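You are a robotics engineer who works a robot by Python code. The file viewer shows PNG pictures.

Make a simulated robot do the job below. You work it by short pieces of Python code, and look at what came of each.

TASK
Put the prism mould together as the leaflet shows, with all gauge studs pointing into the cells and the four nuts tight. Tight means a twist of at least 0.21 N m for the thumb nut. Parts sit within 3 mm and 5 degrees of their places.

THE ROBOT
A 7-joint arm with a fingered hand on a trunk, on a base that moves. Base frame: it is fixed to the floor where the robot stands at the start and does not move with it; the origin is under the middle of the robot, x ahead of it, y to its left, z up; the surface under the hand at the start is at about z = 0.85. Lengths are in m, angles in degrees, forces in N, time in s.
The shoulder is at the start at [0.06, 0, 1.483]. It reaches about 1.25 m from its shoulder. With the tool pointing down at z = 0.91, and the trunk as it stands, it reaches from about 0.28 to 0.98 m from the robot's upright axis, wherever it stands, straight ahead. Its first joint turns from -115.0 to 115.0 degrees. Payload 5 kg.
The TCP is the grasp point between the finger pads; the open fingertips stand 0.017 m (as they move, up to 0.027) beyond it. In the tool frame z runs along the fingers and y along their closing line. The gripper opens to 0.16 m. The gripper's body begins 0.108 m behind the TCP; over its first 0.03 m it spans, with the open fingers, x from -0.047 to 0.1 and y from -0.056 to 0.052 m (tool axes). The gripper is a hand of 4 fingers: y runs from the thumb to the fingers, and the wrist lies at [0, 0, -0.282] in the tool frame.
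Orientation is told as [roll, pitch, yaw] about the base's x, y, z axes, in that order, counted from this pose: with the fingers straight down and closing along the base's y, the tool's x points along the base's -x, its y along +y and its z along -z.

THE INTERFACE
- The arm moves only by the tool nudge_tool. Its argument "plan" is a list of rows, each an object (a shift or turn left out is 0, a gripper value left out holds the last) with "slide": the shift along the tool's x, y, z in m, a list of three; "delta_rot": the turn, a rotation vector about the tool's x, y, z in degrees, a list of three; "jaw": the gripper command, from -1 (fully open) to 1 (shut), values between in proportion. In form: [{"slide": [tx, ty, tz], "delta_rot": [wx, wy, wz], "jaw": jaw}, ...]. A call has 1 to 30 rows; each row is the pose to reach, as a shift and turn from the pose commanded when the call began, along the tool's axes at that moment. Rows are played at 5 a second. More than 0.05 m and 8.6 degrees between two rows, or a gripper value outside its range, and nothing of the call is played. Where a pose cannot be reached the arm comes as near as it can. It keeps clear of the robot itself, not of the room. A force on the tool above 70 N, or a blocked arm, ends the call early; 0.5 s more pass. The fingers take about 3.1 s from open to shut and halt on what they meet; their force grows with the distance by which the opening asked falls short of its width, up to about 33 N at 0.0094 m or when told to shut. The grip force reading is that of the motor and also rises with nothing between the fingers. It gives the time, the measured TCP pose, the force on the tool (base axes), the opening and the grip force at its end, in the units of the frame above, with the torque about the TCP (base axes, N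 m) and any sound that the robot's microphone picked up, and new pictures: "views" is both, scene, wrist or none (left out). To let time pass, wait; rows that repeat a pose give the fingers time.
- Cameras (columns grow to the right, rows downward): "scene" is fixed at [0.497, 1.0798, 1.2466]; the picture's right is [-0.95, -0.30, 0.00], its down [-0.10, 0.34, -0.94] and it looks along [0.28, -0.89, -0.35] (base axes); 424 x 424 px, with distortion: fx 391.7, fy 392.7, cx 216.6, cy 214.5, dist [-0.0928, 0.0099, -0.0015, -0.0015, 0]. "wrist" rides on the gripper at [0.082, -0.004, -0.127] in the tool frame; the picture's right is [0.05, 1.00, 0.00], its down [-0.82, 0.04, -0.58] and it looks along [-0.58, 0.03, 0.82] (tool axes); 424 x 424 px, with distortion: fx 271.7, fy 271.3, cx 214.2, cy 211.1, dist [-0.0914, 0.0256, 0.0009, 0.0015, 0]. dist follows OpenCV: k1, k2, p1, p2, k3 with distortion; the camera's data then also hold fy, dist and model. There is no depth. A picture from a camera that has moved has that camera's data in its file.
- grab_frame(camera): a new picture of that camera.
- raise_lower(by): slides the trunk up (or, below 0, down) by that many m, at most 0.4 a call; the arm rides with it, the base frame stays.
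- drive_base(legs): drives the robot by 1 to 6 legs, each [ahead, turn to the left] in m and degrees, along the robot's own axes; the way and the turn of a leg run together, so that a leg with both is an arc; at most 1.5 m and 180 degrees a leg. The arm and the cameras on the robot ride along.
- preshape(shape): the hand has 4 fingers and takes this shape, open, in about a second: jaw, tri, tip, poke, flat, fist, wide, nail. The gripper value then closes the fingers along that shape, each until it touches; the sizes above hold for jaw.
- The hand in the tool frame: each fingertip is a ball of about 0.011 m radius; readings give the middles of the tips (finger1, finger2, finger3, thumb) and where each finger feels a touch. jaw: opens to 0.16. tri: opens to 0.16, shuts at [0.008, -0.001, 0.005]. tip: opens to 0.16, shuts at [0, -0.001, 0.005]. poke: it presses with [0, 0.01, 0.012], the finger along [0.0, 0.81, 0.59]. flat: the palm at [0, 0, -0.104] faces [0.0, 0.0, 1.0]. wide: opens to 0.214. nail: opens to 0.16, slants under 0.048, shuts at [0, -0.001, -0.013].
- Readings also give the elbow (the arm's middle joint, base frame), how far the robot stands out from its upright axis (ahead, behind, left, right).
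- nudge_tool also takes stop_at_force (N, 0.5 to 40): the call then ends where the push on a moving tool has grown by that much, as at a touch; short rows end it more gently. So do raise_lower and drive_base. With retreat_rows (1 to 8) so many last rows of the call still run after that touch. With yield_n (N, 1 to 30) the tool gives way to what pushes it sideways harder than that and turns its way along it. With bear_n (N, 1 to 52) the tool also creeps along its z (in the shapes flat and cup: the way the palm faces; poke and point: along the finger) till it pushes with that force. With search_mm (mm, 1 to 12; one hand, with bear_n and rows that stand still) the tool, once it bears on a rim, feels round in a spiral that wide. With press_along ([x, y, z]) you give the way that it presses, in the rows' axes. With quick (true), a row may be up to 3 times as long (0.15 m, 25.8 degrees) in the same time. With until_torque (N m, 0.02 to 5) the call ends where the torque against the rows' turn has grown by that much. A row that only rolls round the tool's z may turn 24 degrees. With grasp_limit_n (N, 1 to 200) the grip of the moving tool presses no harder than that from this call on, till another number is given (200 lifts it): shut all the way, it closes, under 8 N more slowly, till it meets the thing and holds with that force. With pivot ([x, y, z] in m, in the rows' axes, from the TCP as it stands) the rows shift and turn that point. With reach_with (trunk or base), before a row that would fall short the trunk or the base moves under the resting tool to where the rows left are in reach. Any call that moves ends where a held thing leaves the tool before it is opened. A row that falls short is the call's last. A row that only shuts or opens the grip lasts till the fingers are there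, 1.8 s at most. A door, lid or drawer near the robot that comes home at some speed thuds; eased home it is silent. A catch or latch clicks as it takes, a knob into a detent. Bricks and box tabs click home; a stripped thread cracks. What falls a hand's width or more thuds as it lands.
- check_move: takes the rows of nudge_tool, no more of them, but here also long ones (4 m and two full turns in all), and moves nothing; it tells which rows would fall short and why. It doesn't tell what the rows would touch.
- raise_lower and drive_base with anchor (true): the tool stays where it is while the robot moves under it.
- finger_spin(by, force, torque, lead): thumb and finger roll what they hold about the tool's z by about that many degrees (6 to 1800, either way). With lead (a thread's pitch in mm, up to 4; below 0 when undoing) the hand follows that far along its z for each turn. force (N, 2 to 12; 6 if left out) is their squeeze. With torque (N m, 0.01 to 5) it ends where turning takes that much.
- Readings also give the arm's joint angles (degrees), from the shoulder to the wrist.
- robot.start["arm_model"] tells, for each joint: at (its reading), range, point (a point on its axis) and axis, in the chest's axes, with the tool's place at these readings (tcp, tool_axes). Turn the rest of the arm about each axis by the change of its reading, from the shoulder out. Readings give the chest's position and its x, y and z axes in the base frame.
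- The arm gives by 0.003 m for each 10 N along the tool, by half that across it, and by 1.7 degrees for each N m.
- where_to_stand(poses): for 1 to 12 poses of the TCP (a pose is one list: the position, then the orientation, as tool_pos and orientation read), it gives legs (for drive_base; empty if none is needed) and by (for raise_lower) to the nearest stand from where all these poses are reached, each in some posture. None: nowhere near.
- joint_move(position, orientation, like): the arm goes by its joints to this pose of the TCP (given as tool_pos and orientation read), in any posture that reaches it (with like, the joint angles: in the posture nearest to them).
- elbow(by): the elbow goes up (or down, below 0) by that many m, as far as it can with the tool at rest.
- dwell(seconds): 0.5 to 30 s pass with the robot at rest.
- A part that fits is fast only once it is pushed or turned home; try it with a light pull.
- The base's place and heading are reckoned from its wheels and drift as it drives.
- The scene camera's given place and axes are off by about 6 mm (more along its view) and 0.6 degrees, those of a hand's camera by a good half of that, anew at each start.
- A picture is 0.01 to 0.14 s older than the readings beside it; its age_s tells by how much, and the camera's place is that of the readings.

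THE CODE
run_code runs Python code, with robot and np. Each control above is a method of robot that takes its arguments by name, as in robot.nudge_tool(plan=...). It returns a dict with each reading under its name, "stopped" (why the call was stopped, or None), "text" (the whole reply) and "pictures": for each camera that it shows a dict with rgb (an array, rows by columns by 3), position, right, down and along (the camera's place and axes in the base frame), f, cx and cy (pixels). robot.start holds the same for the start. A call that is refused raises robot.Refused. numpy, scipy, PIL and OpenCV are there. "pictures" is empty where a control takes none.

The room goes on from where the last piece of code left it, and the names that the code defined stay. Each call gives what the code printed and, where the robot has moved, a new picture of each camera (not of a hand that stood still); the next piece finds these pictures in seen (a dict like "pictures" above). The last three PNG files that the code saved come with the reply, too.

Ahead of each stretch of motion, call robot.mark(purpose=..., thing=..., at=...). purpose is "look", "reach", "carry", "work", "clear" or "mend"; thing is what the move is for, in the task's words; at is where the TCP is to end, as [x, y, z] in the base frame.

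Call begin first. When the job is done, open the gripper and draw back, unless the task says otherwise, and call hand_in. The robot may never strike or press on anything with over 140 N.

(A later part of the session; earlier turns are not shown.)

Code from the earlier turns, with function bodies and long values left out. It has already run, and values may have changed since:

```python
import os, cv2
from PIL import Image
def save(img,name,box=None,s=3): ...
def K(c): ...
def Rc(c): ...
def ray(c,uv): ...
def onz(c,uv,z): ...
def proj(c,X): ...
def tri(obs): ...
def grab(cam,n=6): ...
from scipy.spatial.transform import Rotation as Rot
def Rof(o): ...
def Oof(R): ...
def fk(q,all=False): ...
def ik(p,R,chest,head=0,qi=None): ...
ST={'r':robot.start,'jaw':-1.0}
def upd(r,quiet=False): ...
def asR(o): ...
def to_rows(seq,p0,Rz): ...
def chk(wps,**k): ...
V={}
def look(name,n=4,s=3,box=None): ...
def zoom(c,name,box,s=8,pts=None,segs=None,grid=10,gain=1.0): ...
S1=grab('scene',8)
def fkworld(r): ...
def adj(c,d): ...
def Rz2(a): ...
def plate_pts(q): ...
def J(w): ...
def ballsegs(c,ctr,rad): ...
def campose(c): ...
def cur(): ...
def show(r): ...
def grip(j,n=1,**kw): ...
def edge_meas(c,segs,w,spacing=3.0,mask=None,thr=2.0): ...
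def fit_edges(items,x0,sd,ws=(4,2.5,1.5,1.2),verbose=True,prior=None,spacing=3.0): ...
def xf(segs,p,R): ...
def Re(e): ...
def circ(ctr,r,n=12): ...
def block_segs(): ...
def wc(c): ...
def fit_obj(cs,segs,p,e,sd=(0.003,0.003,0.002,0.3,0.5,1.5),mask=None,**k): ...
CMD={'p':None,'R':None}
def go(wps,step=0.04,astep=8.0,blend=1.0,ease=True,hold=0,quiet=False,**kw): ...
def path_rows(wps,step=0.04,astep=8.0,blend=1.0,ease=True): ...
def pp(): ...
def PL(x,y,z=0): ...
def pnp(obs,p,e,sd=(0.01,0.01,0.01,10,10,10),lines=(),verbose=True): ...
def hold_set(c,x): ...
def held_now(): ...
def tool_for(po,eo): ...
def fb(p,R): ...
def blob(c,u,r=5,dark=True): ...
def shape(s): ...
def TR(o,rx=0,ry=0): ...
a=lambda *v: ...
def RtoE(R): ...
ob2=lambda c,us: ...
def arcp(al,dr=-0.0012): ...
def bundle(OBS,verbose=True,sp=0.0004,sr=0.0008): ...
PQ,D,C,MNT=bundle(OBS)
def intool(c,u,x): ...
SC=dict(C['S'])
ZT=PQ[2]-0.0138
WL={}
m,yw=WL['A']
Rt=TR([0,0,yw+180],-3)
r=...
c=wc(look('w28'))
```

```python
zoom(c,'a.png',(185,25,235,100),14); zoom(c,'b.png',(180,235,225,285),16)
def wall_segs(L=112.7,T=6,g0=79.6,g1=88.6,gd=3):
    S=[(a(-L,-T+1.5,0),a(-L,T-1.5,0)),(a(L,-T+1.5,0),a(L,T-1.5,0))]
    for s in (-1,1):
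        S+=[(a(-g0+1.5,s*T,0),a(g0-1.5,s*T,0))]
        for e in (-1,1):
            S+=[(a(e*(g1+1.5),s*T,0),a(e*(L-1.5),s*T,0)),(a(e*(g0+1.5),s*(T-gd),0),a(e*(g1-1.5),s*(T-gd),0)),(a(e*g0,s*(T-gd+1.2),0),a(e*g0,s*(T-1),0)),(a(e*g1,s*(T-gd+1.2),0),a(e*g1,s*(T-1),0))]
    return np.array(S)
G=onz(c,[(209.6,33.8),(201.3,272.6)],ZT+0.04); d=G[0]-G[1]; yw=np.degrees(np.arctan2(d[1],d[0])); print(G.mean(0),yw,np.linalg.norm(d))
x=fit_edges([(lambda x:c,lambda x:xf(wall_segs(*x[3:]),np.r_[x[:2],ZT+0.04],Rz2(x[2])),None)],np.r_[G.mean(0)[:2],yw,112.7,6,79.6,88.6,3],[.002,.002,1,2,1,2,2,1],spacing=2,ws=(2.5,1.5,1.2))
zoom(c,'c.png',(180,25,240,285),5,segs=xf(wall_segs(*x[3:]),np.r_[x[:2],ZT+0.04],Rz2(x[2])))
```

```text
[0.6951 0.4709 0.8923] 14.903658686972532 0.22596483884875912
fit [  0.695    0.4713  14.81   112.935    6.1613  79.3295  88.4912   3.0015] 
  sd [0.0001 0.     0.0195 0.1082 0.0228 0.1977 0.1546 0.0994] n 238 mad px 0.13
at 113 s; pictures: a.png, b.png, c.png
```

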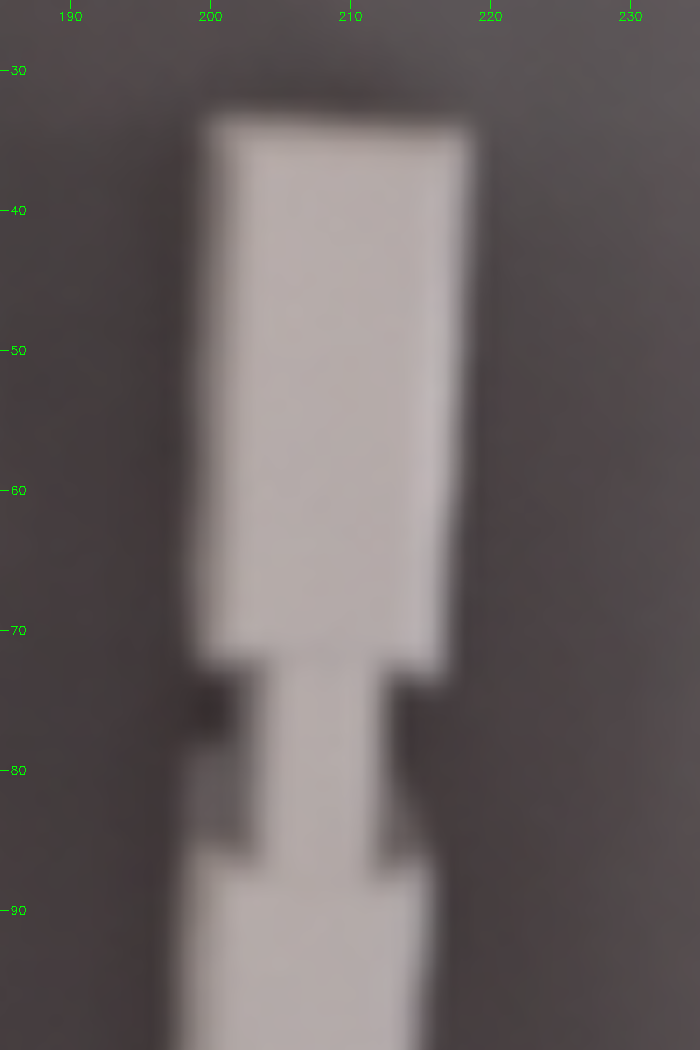

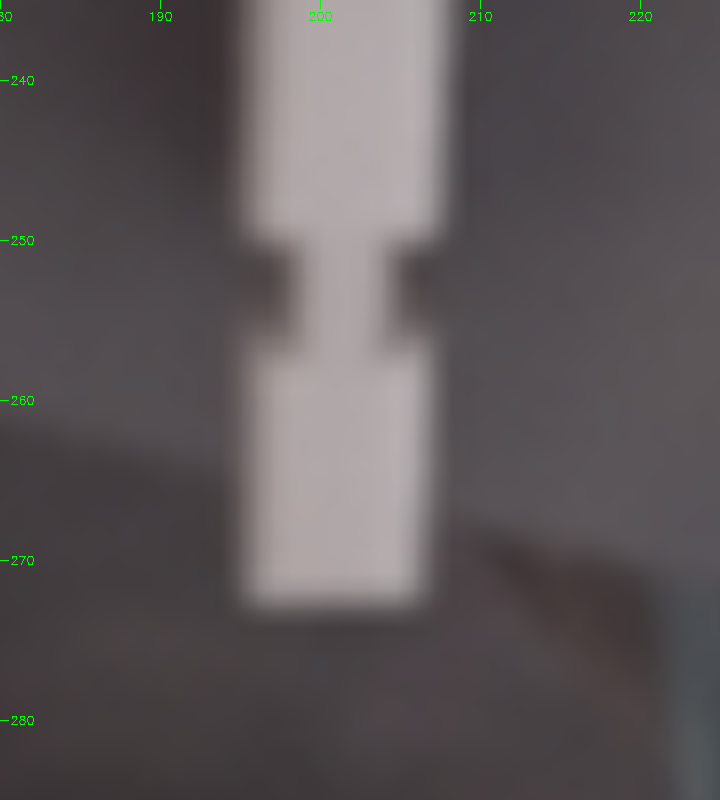

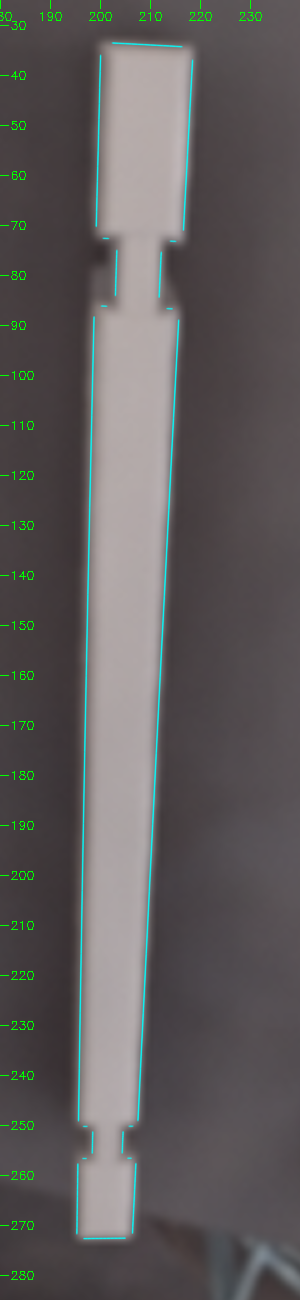

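```python
WS=wall_segs(112.9,6.15,79.35,88.5,3.0)
def pick(ptop,yaw,depth,w_open,w_obj,force,roll=-3.0,cy=-0.0005,tipz=0.0048,via=0.03,step=0.02,tol=0.0009):
    Rt=TR([0,0,yaw],roll); pt=np.array(ptop)+[0,0,-depth]-Rt@np.array([0,cy,tipz])
    t=fb(pt,Rt)
    r=go([dict(p=t['p']+[0,0,via],o=t['o'],jaw=J(w_open),step=step*1.3),dict(p=t['p'],step=step*0.6)],hold=1,quiet=True)
    p,R=cur(); e=Rt.T@(pt-p); print('grasp error (tool, mm)',(e*1000).round(1),Oof(R).round(2),r['wrist_force'])
    if abs(e[1])>tol or abs(e[2])>0.0015:
        e2=np.array([0,e[1]*(abs(e[1])>tol)*0.8,e[2]*(abs(e[2])>0.0015)*0.8])
        go(dict(d=Rt@e2,jaw=J(w_obj+0.007),n=1),ease=False,quiet=True)
    r=grip(1.0,2,grasp_limit_n=force); p,R=cur(); print('after grip error',(Rt.T@(pt-p)*1000).round(1),r['fingertips'])
    return r
r=pick([x[0],x[1],ZT+0.04],x[2]+180,0.0105,0.028,0.012,20)
cA=look('w29')
tg=PL(-0.078,0)
robot.mark(purpose='carry',thing='first wall',at=[tg[0],tg[1],0.90])
Rt=TR([0,0,PQ[3]-90],-3)
r=go([dict(d=[0,0,0.012],step=0.008),dict(d=[0,0,0.075],step=0.03),dict(p=[tg[0]+0.03,tg[1]+0.06,0.978],o=TR([0,0,-112],-3),step=0.035),dict(p=[tg[0],tg[1],0.958],o=Rt,step=0.025,astep=7)],blend=2,hold=1); pp(); print(r['joint angles'])
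c=wc(look('w30'))
```

```text
grasp error (tool, mm) [-1.2  0.   0.6] [   2.82   -0.11 -165.31] [0.6, 0.5, 1.0]
clock:117.1 | stopped:None | tool_pos:[0.6965, 0.4715, 0.8871] | orientation:[2.8, -0.1, -165.3] | wrist_force:[0.6, -2.1, -0.1] | moment:[0.01, 0.03, -0.02] | opening:0.0099 | gripper_force:19.9
    mean force [0.22, -0.81, 0.38]
    touch [[0.0304, 0.0064, 0.0059], [0.0, 0.0061, 0.0053], [-0.0296, 0.0063, 0.0058], [-0.0003, -0.0061, 0.0039]]
after grip error [-1.2 -0.6  0.4] [[0.03, 0.0141, 0.0058], [0.0003, 0.0144, 0.0058], [-0.0295, 0.0146, 0.0064], [0.0002, -0.016, 0.003]]
clock:120.9 | stopped:None | tool_pos:[0.6133, 0.2258, 0.9579] | orientation:[3.2, 0.1, -94.2] | wrist_force:[0.0, 0.2, -7.7] | moment:[0.01, 0.0, 0.01] | opening:0.0089 | gripper_force:19.9
    touch [[0.0304, 0.0061, 0.0065], [-0.0001, 0.0065, 0.0053], [-0.0301, 0.0055, 0.0049], [0.0005, -0.0054, 0.0042]]
pose [0.6138 0.2269 0.9576] [  3.29   0.01 -94.3 ]  cmd [0.6135 0.2273 0.958 ] [  3.     0.   -93.75]
[-54.3, 35.5, 0.9, 130.5, -12.6, 11.6, 51.2]
at 121 s; pictures: scene, wrist, w29.png, w30.png
```

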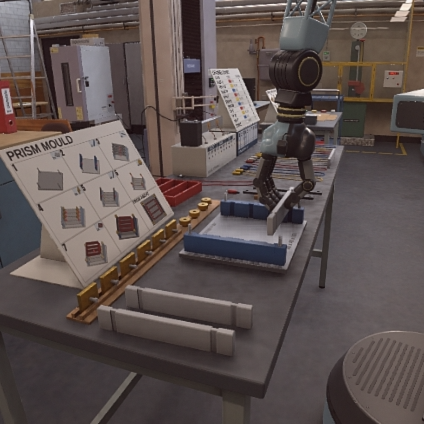

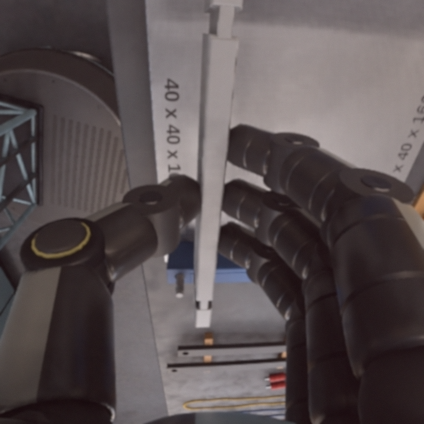

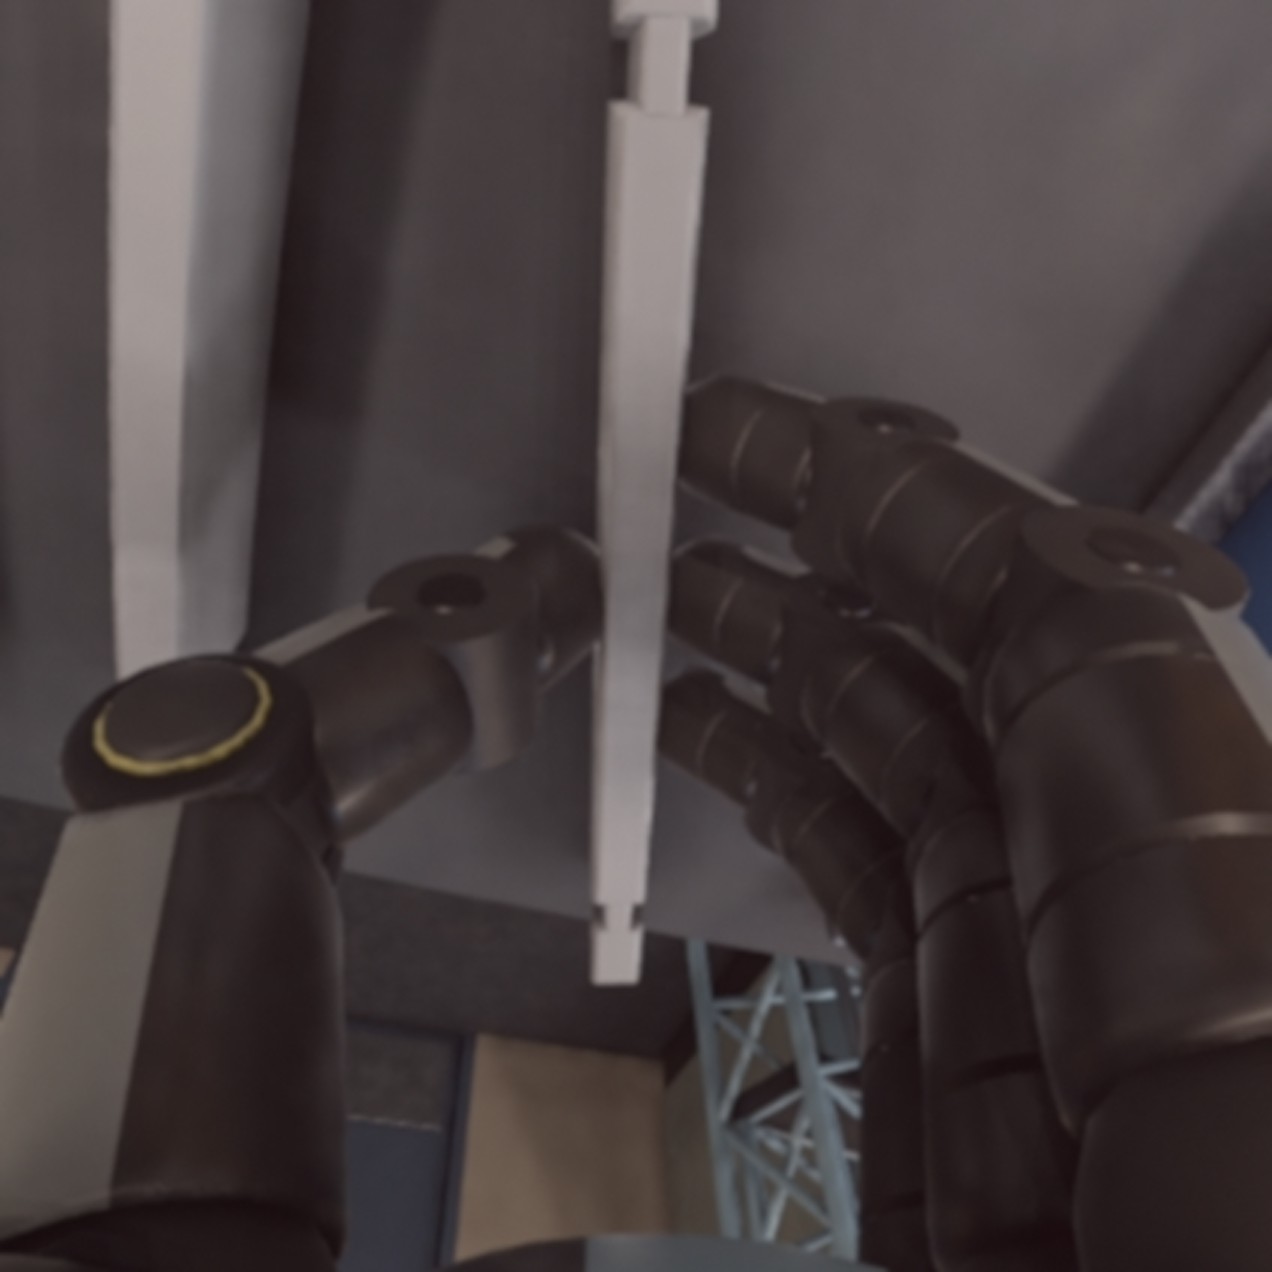

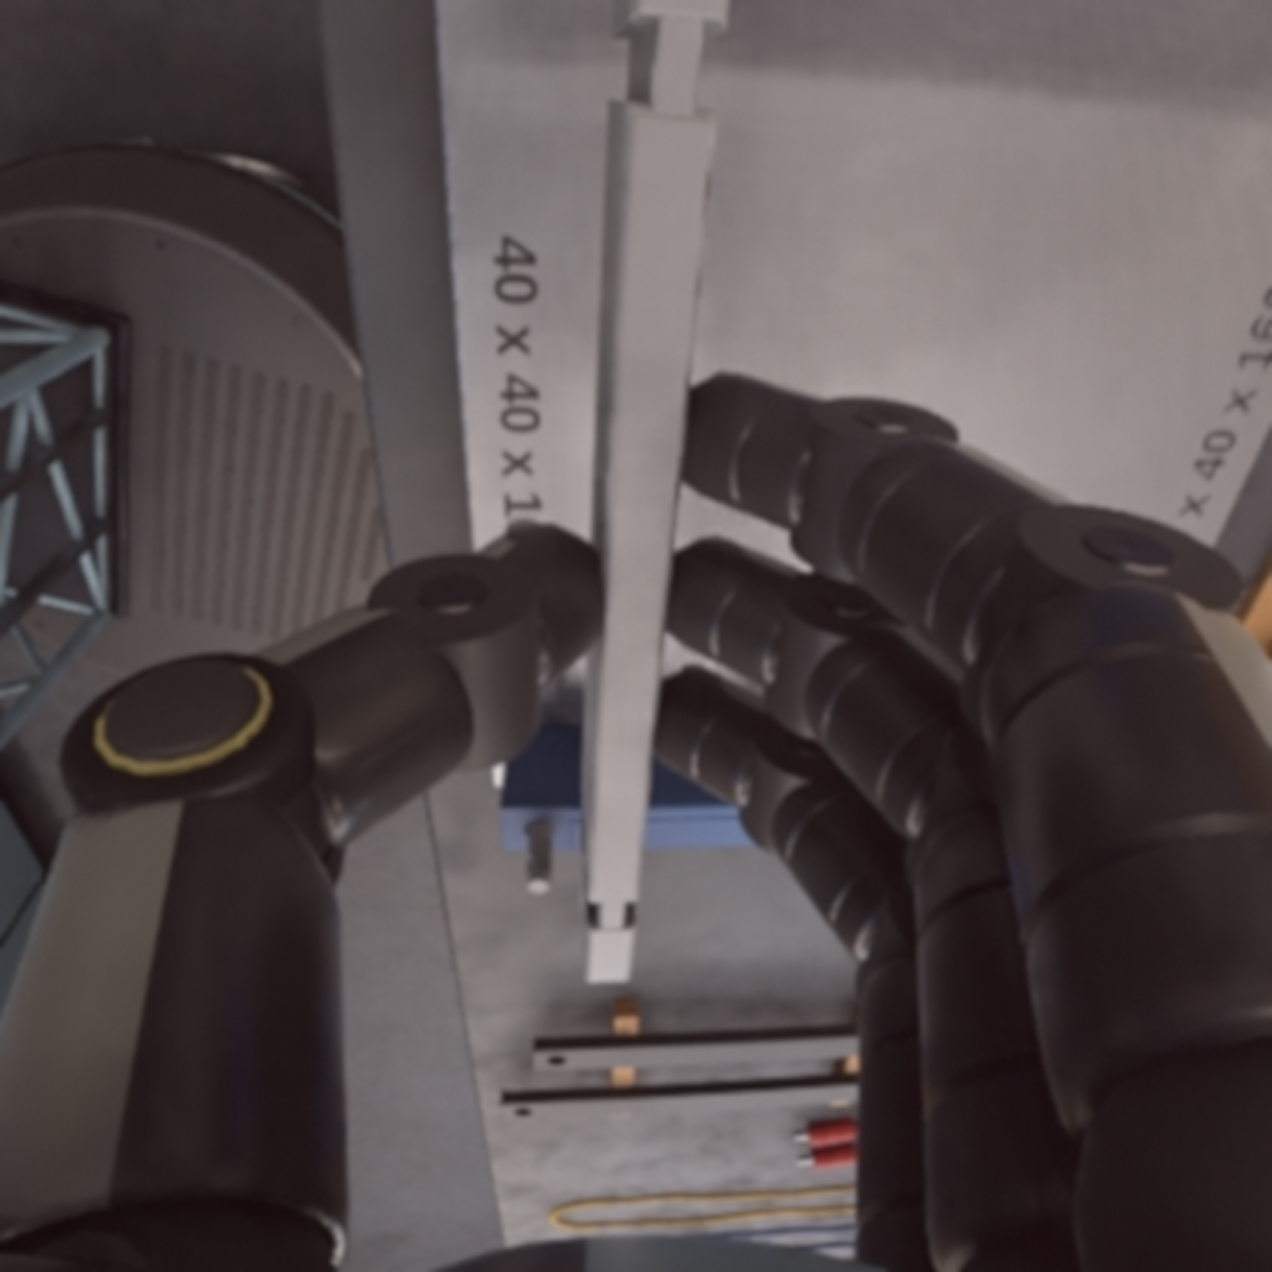

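```python
SC=dict(C['S']); SC['rgb']=grab('scene',10)['rgb']
zoom(c,'a.png',(190,0,255,70),14,gain=1.0); zoom(c,'b.png',(155,205,260,335),9,gain=1.3)
zoom(SC,'s.png',(255,170,320,275),11,gain=1.2)
```

```text
at 121 s; pictures: a.png, b.png, s.png
```

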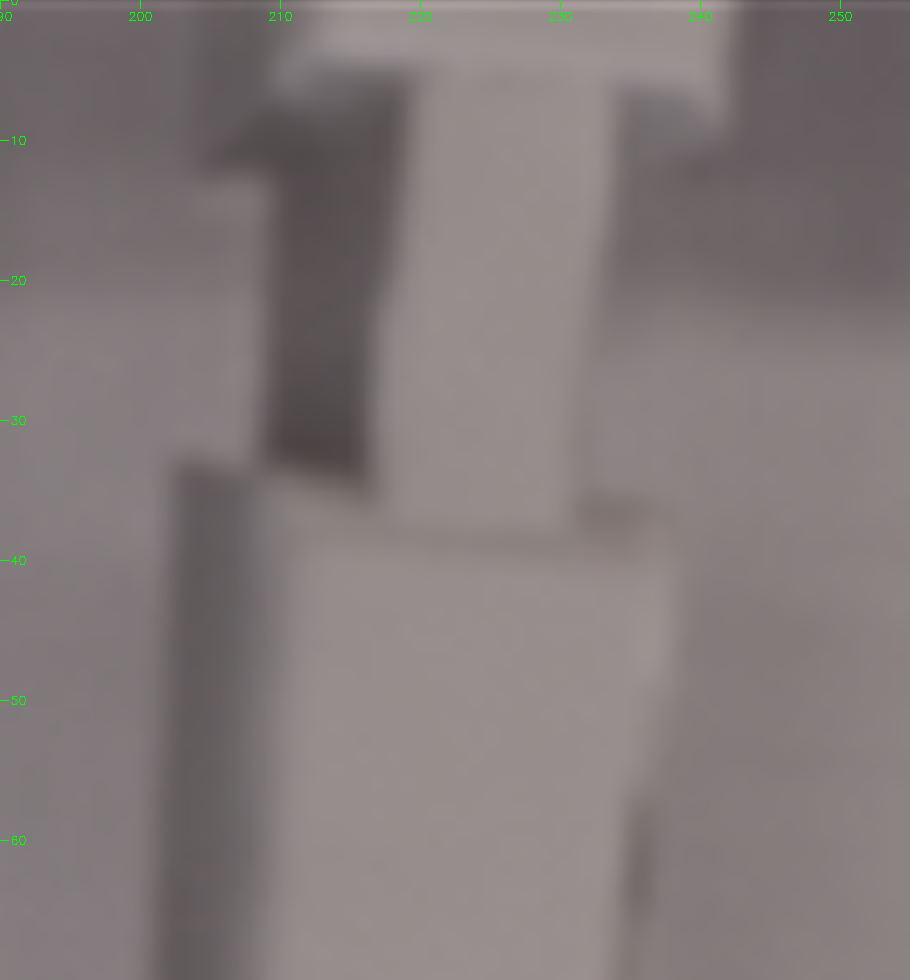

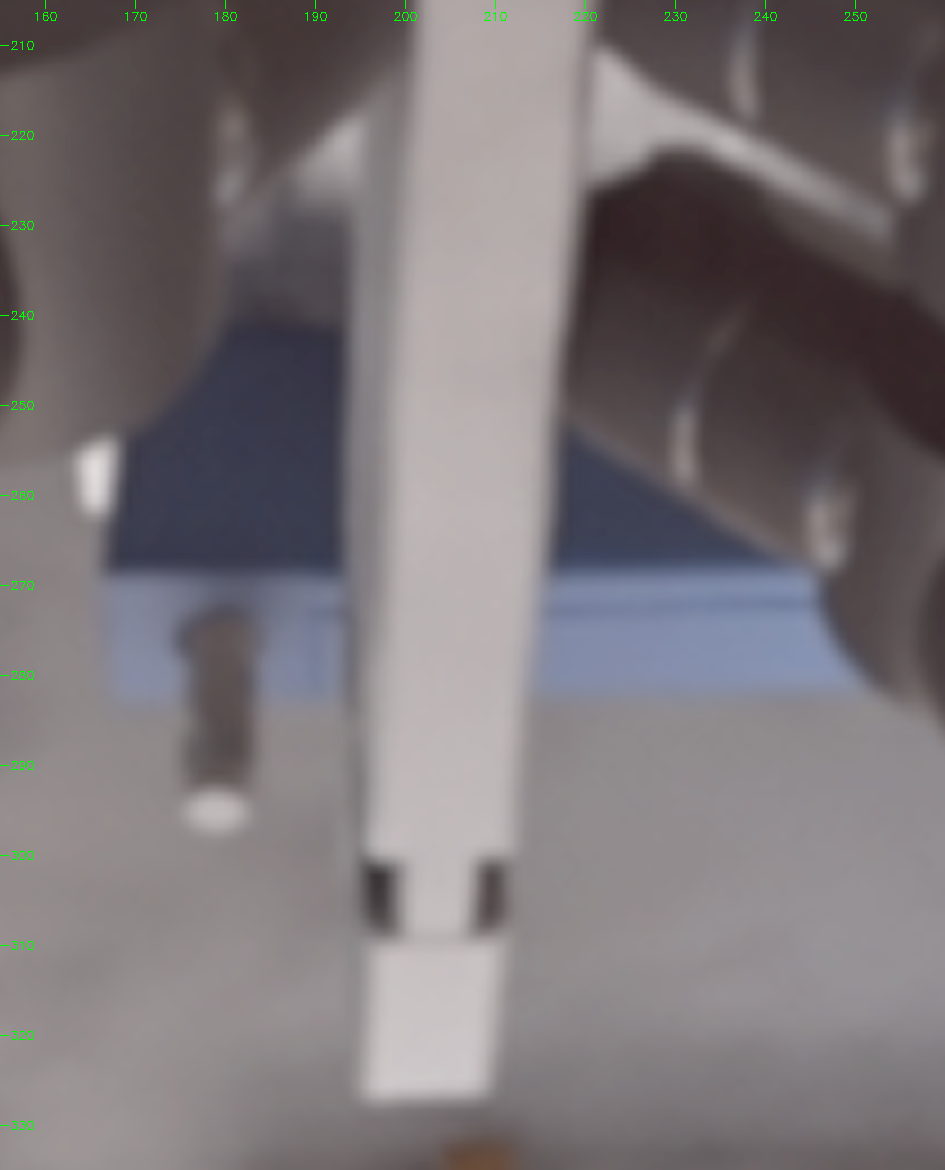

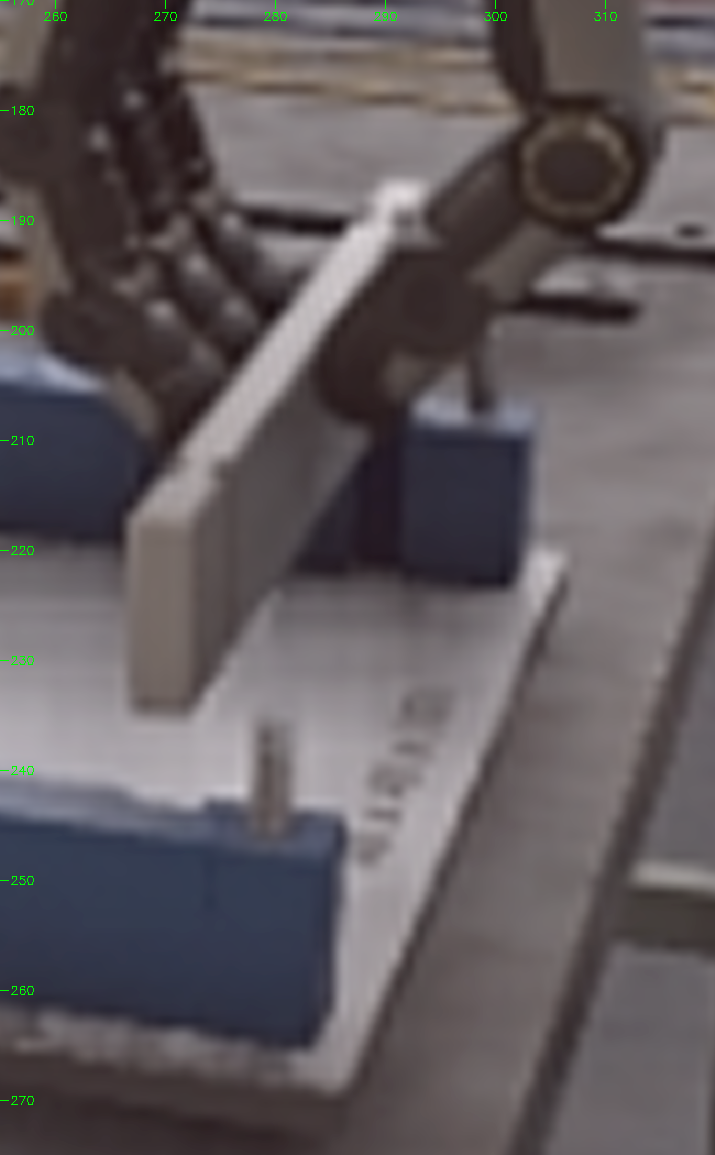

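```python
print(proj(c,[PL(-PQ[6],-PQ[7],0.062),PL(-0.112,-PQ[7]+0.01,0.04),PL(-0.112,-PQ[7]-0.01,0.04),PL(-0.12,-0.1403,0)]))
ob=[(c,(-79.35,-6,-39.3),(202.3,32.5)),(c,(-88.5,-6,-39.3),(204,12.5)),(c,(-79.35,6,-0.8),(238.2,37)),(c,(-88.5,6,-0.8),(242.3,8.5)),(c,(79.35,-6,-0.3),(195.5,300.4)),(c,(79.35,6,-0.3),(212,300.3)),(c,(112.9,-6,-0.3),(195,327.3)),(c,(112.9,6,-0.3),(209.4,327.3))]
ln=[(c,(-100,-6,-39.3),(100,-6,-39.3),u) for u in [(201,68),(193.9,232)]]+[(c,(-100,6,-0.8),(100,6,-0.8),u) for u in [(220.4,224),(216.7,268)]]
p,R=cur(); xw=pnp(ob,p+[0,0,0.005],[0,0,-94],lines=ln)
obS=[(SC,(-112.9,6,0),(266.8,217)),(SC,(-112.9,-6,0),(272.7,217.6)),(SC,(-112.9,6,-40),(267.2,234.8)),(SC,(-112.9,-6,-40),(272.6,235.2))]
print([ (proj(SC,xw[:3]+Re(xw[3:])@a(*X))-u).round(1).tolist() for _,X,u in obS])
xw2=pnp(ob+obS,p+[0,0,0.005],[0,0,-94],lines=ln)
```

```text
[[178.4273 294.7528]
 [166.4391 268.804 ]
 [167.7058 283.1191]
 [163.6369 262.1816]]
pnp [  0.6136   0.2259   0.9636  -1.7077  -0.0575 -95.1578] 
  sd [0.0001 0.0001 0.0004 0.301  0.2732 0.0789] 
  res [0.2, 0.6, -0.5, -0.5, 1.0, -0.6, -0.3, 0.5, 0.0, 0.4, 0.5, -0.1, -0.6, 0.2, 0.3, -0.4, -0.0, 0.6, -0.3, -1.0]
[[-0.4, -0.8], [-0.6, -0.9], [-0.8, -0.4], [-0.6, -0.2]]
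pnp [  0.6136   0.226    0.9632  -1.8035  -0.3243 -95.1591] 
  sd [0.0001 0.0001 0.0002 0.2817 0.1357 0.0715] 
  res [0.1, 0.8, -0.6, -0.2, 0.8, -0.8, -0.5, 0.3, 0.1, 0.2, 0.5, -0.2, -0.6, 0.3, 0.4, -0.4, -0.5, -0.4, -0.6, -0.4, -0.8, -0.0, -0.6, 0.2, -0.1, 0.6, -0.3, -1.0]
at 121 s; pictures: none, as the robot has not moved
```

```python
def align(po,eo,step=0.008,hold=2):
    r=go(fb(*tool_for(po,eo)),step=step,hold=hold,quiet=True); return herr(po,eo)
def herr(po,eo):
    ph,eh=held_now(); e=np.array(po)-ph; er=Rot.from_matrix(Re(eo)@Re(eh).T).as_rotvec(degrees=True)
    print('held error mm',(Rz2(-PQ[3])@e*1000).round(1),'deg',er.round(2),'force',ST['r']['wrist_force']); return e,er
xw2[3]=-2.0; xw2[4]=-0.15
hold_set(V['w30'],xw2)
tgt=lambda h:PL(-0.078,0.0005,0.04+h); EO=[0,0,PQ[3]-90]
e,er=align(tgt(0.044),EO)
c=wc(look('w31'))
```

```text
held error mm [-0.1  2.   0.2] deg [ 0.16 -0.07 -0.47] force [-0.5, -0.1, -7.8]
at 122 s; pictures: scene, wrist, w31.png
```

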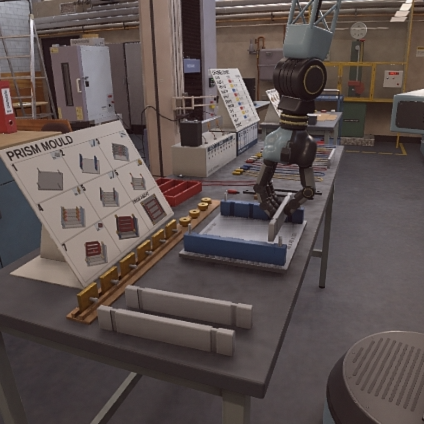

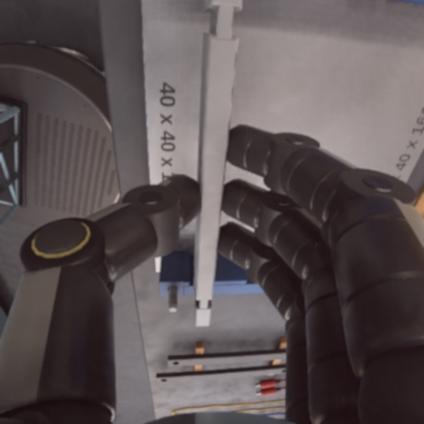

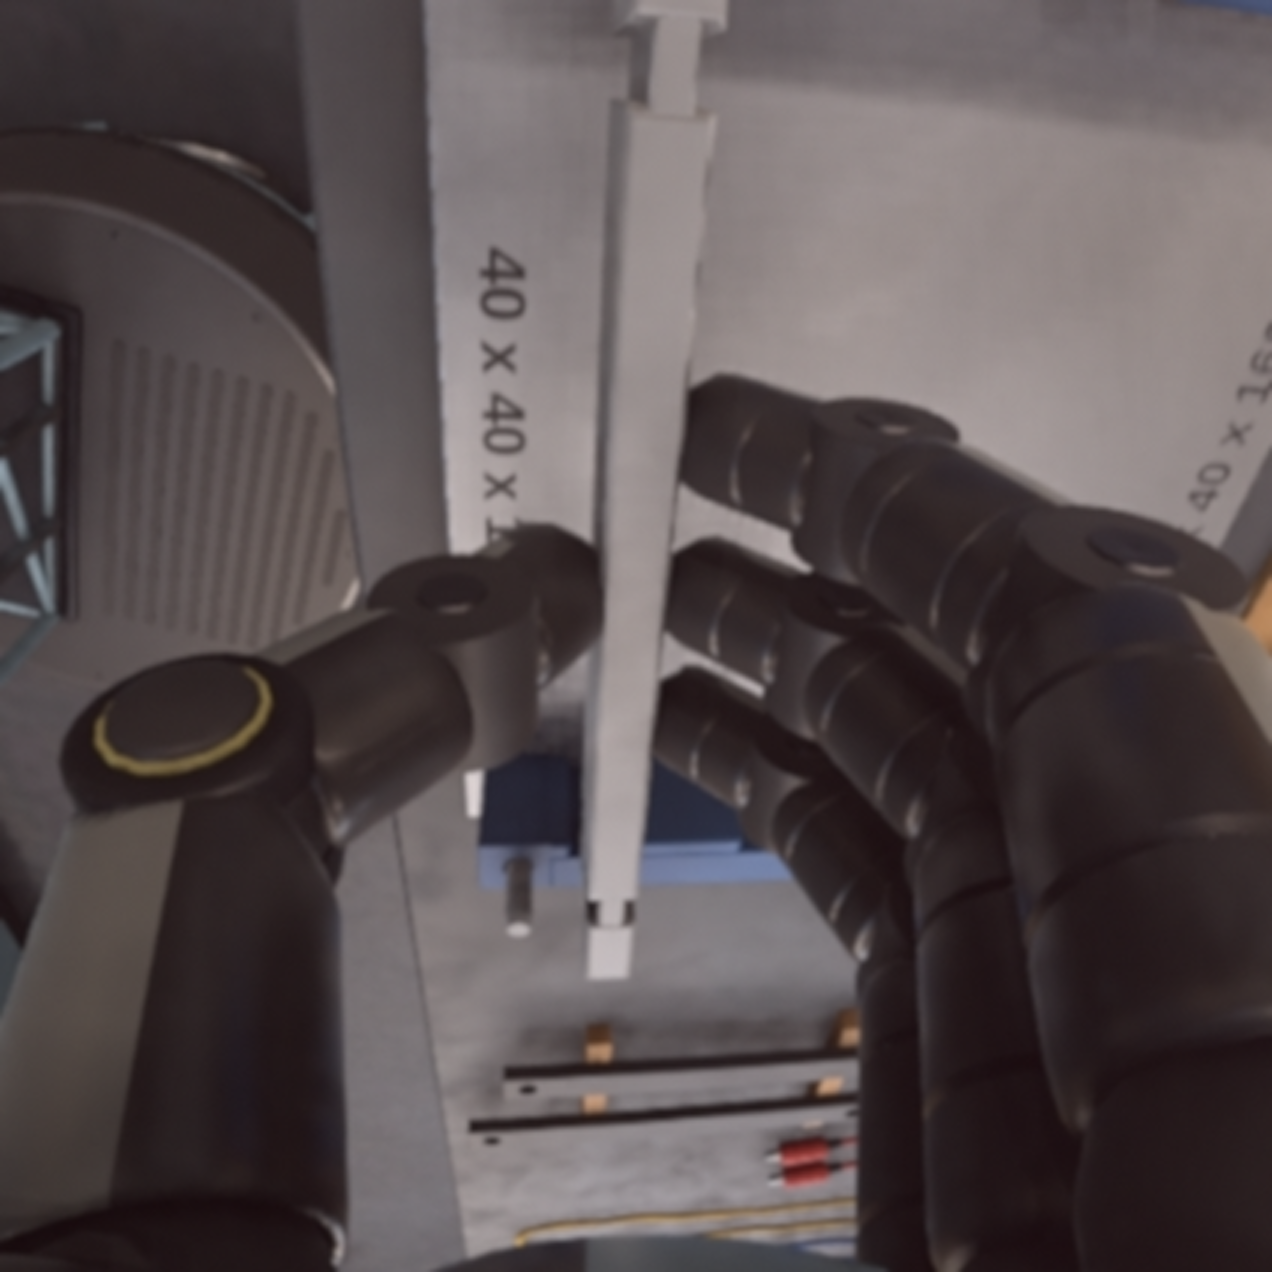

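```python
def pair(names,box,s,fn='a.png',gain=1.0):
    x0,y0,x1,y1=box; L=[]
    for n in names:
        zoom(V[n],'_t.png',box,s,gain=gain); L.append(np.array(Image.open('_t.png')))
    os.remove('_t.png'); Image.fromarray(np.hstack(L)).save(fn)
pair(['w29','w30','w31'],(185,265,225,335),10,'a.png'); pair(['w29','w30','w31'],(198,0,246,50),9,'b.png')
Pp=plate_pts(PQ)
print(proj(c,[PL(-PQ[6],-PQ[7],0.062),PL(-0.112,-PQ[7]+0.01,0.04),PL(-0.0848,-PQ[7]+0.01,0.04)]))
zoom(c,'c.png',(150,245,260,330),10,gain=1.3)
```

```text
[[172.5133 307.5204]
 [159.6346 279.8011]
 [190.5348 279.2755]]
at 122 s; pictures: a.png, b.png, c.png
```

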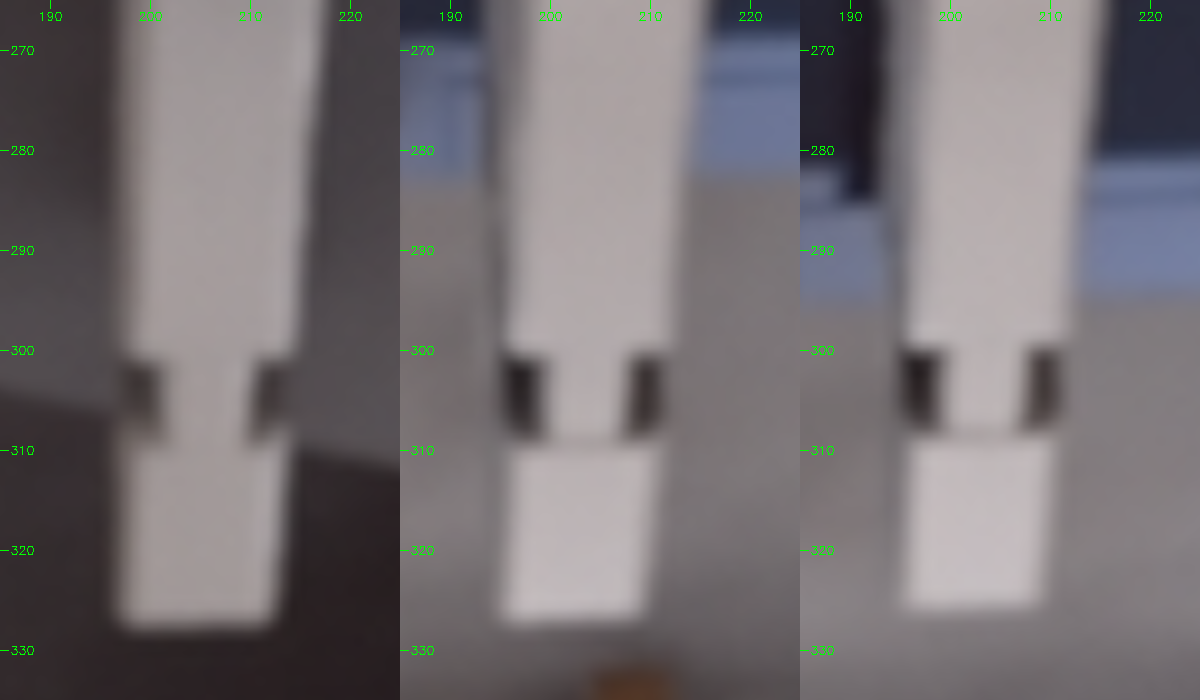

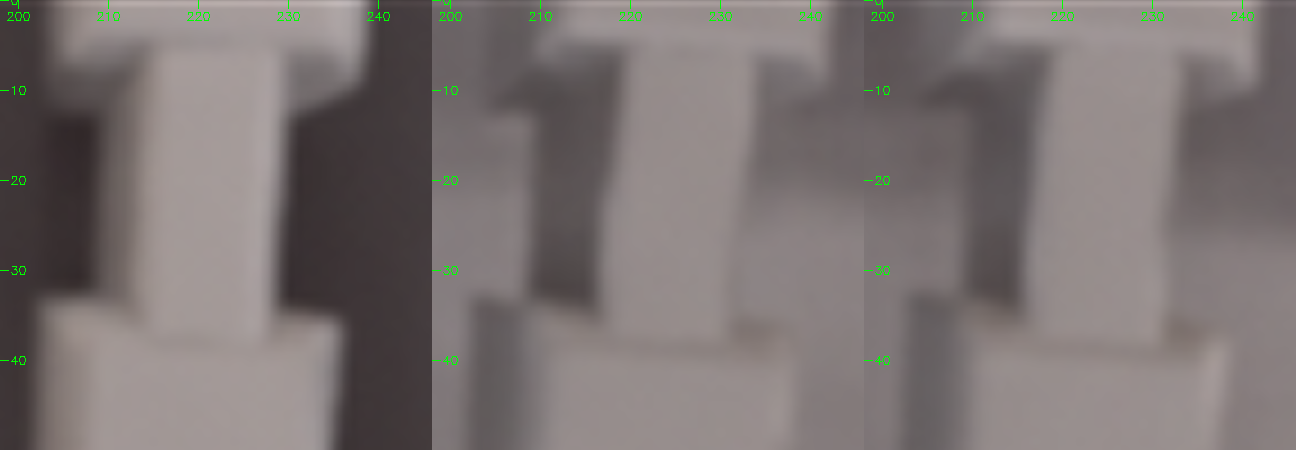

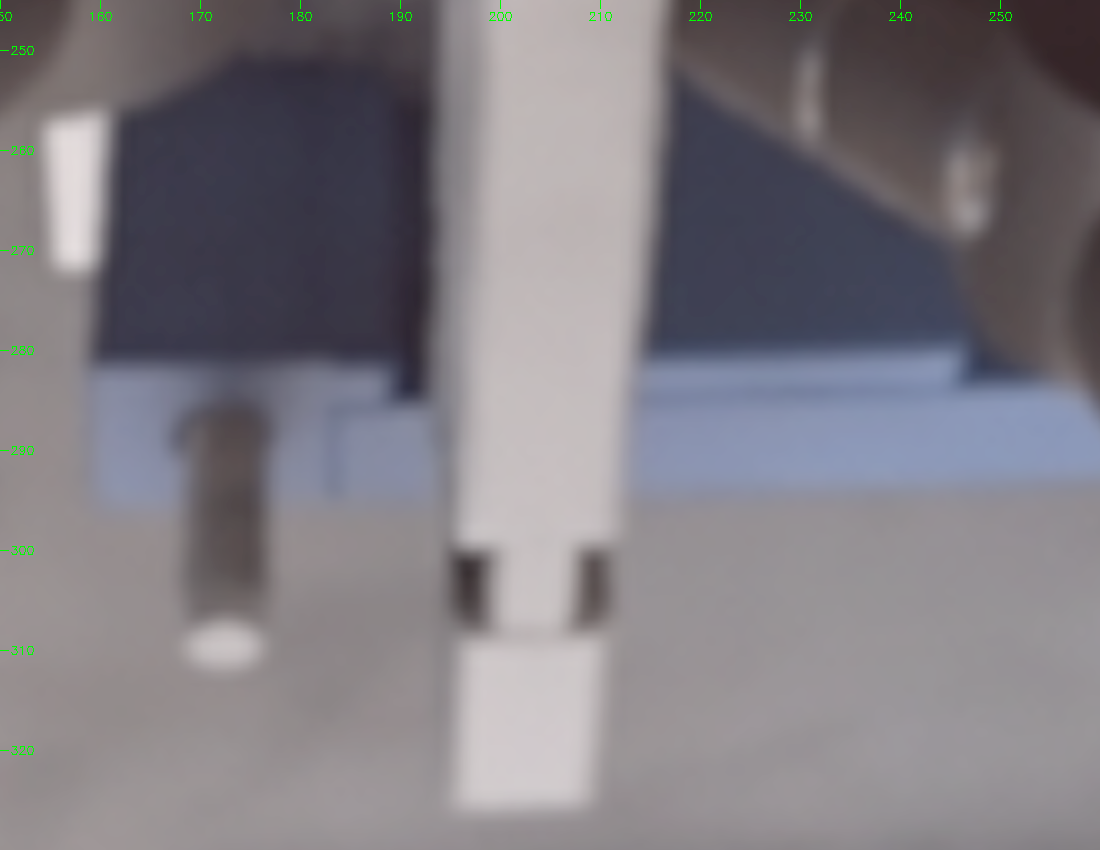

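```python
def boxes_hit(o,X,boxes,shrink=0.0004):
    hit=np.zeros(len(X),bool)
    for ctr,R,h in boxes:
        ol=R.T@(o-ctr); d=(X-o)@R; hh=np.array(h)-shrink
        with np.errstate(divide='ignore',invalid='ignore'):
            t1=(-hh-ol)/d; t2=(hh-ol)/d
        tn=np.minimum(t1,t2).max(1); tf=np.maximum(t1,t2).min(1)
        hit|=(tn<tf)&(tn<0.999)&(tf>0)
    return hit
def split_vis(c,segs,boxes,dl=0.004):
    out=[]
    for A,B in segs:
        n=max(1,int(np.linalg.norm(B-A)/dl)); P=np.linspace(A,B,n+1); mid=(P[1:]+P[:-1])/2
        front=((mid-c['position'])@Rc(c)[2])>0.03
        v=~(boxes_hit(c['position'],P[1:],boxes)|boxes_hit(c['position'],P[:-1],boxes))&front
        k=0
        while k<n:
            if v[k]:
                j=k
                while j<n and v[j] and j-k<8: j+=1
                Y=(np.array([P[k],P[j]])-c['position'])@Rc(c).T
                if np.abs(Y[:,:2]/Y[:,2:]).max(1).min()<0.95: out.append((P[k],P[j]))
                k=j
            else: k+=1
    return np.array(out)
def fmask(c,extra=None):
    m=np.zeros((424,424),np.uint8); w=c['r']['opening']; s=max(0,(w-0.009))*900
    cv2.fillPoly(m,[np.array([(0,235),(25,212),(85,208),(112,180),(165,166),(200,180),(206,215),(182,258),(125,290),(125,424),(0,424)],np.int32)-np.array([int(s*0.0),0])],1)
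    if c['r']['shape']=='jaw':
        cv2.fillPoly(m,[np.array([(424,175),(330,125),(240,117),(222,135),(212,240),(240,275),(280,325),(275,424),(424,424)],np.int32)],1)
    else:
        cv2.fillPoly(m,[np.array([(424,125),(370,130),(365,215),(300,182),(235,172),(212,200),(290,285),(295,424),(424,424)],np.int32)],1)
    if w>0.02:
        cv2.fillPoly(m,[np.array([(0,200),(60,180),(130,165),(150,200),(100,300),(0,300)],np.int32)],1)
        if c['r']['shape']=='jaw': cv2.fillPoly(m,[np.array([(424,160),(330,120),(270,120),(424,300)],np.int32)],1)
    m[405:]=1
    return m.astype(bool)
BOFF={-1:np.array([-0.0004,0.0003,0]),1:np.array([-0.0004,0.0006,0])}
WALLS={}; PLATES={}
def mould_model():
    Rm=Rz2(PQ[3]); S=[];Bx=[(PL(0,0,-0.007),Rm,(PQ[4],PQ[5],0.007))]
    Pp=plate_pts(PQ); S+=[(Pp['cNM'],Pp['cNP']),(Pp['cNP'],Pp['cFP']),(Pp['cFP'],Pp['cFM']),(Pp['cFM'],Pp['cNM'])]
    for k in ('NM','NP','FM','FP'):
        S+=circ(Pp['t'+k],0.0039,8); Bx.append((Pp['t'+k]-[0,0,0.0315],Rm,(0.004,0.004,0.031)))
    for s in (-1,1):
        ctr=PL(*(np.array([0,s*PQ[7],0.04])+BOFF[s])); Rb=Rz2(PQ[3]+(0 if s<0 else 180))
        S+=list(xf(block_segs()[:-16],ctr,Rb)); Bx.append((ctr+Rb@[0,-0.0026,-0.02],Rb,(0.112,0.0074,0.02)))
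        for x0,x1 in ((-112,-84.8),(-71.3,-32.7),(-19.3,19.3),(32.7,71.3),(84.8,112)): Bx.append((ctr+Rb@a((x0+x1)/2,0,-20),Rb,((x1-x0)/2000,0.01,0.02)))
    for k,(ctr,Rw) in WALLS.items():
        S+=list(xf(WS,ctr,Rw)); Bx.append((ctr-[0,0,0.02],Rw,(0.1129,0.006,0.02)))
    for k,(ctr,Rw) in PLATES.items(): Bx.append((ctr-[0,0,0.02],Rw,(0.004,0.0225,0.02)))
    return S,Bx
def register(name,held=None,show_=True,sp=0.0015,sr=0.0012,extra=None):
    c0=wc(V[name]); S,Bx=mould_model()
    if held is not None: Bx=Bx+held
    if extra is not None: S=S+list(extra)
    segs=split_vis(c0,S,Bx); mk=fmask(V[name])
    d=fit_edges([((lambda x:adj(c0,x)),(lambda x:segs),mk)],np.zeros(6),[sp]*3+[sr]*3,ws=(3.5,2,1.2),verbose=False,spacing=2)
    c1=adj(c0,d); m=edge_meas(c1,segs,1.2,2,mk); X=segs[m[:,0].astype(int)]; X=X[:,0]+m[:,1:2]*(X[:,1]-X[:,0]); e=((proj(c1,X)-m[:,2:4])*m[:,4:6]).sum(1)
    print('register',name,'shift mm (mould axes)',(Rz2(-PQ[3])@(c1['position']-c0['position'])*1000).round(2),'rot deg',np.degrees(Rc(c0).T@d[3:]).round(2),'n',len(e),'mad',np.median(np.abs(e)).round(2))
    if show_: zoom(c1,'reg.png',(0,0,424,424),3,segs=segs,grid=0,gain=1.2)
    V[name]['reg']=c1; return c1
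def heldbox(h,off):
    po,eo=held_now(); return [(po+Re(eo)@np.array(off),Re(eo),h)]
c=register('w31',held=heldbox((0.116,0.009,0.023),(0,0,-0.02)))
ob=[(c,(-79.35,-6,-39.3),(202.2,32.2)),(c,(-88.5,-6,-39.3),(204,12)),(c,(-79.35,6,-0.8),(238.5,37.2)),(c,(-88.5,6,-0.8),(241.8,9)),(c,(79.35,-6,-0.3),(195.4,299.7)),(c,(79.35,6,-0.3),(211.7,299.5)),(c,(112.9,-6,-0.3),(195.2,326)),(c,(112.9,6,-0.3),(209.3,325.7))]
ln=[(c,(-100,-6,-39.3),(100,-6,-39.3),u) for u in [(193.5,255)]]+[(c,(-100,6,-0.8),(100,6,-0.8),u) for u in [(216.3,268)]]
po,eo=held_now(); xw=pnp(ob,po,eo,sd=(.005,.005,.005,0.4,0.4,2),lines=ln)
print('bottom centre error mm',(Rz2(-PQ[3])@(tgt(0.004)-[0,0,0.04]+[0,0,0.04]-(xw[:3]+Re(xw[3:])@[0,0,-0.04]))*1000).round(1))
```

```text
register w31 shift mm (mould axes) [ 0.09  7.19 -2.28] rot deg [-1.04  0.11  0.14] n 153 mad 0.12
pnp [  0.6138   0.2305   0.9494   0.3002  -0.4997 -93.0526] 
  sd [0.0001 0.0001 0.0004 0.2471 0.2145 0.0715] 
  res [0.2, 0.4, -0.7, -0.6, 0.4, -0.2, -0.1, 0.3, 0.0, 0.1, 0.6, -0.2, -0.8, 0.2, 0.3, -0.1, 0.3, -0.9]
bottom centre error mm [-0.3 -2.4  0.7]
at 122 s; pictures: reg.png
```

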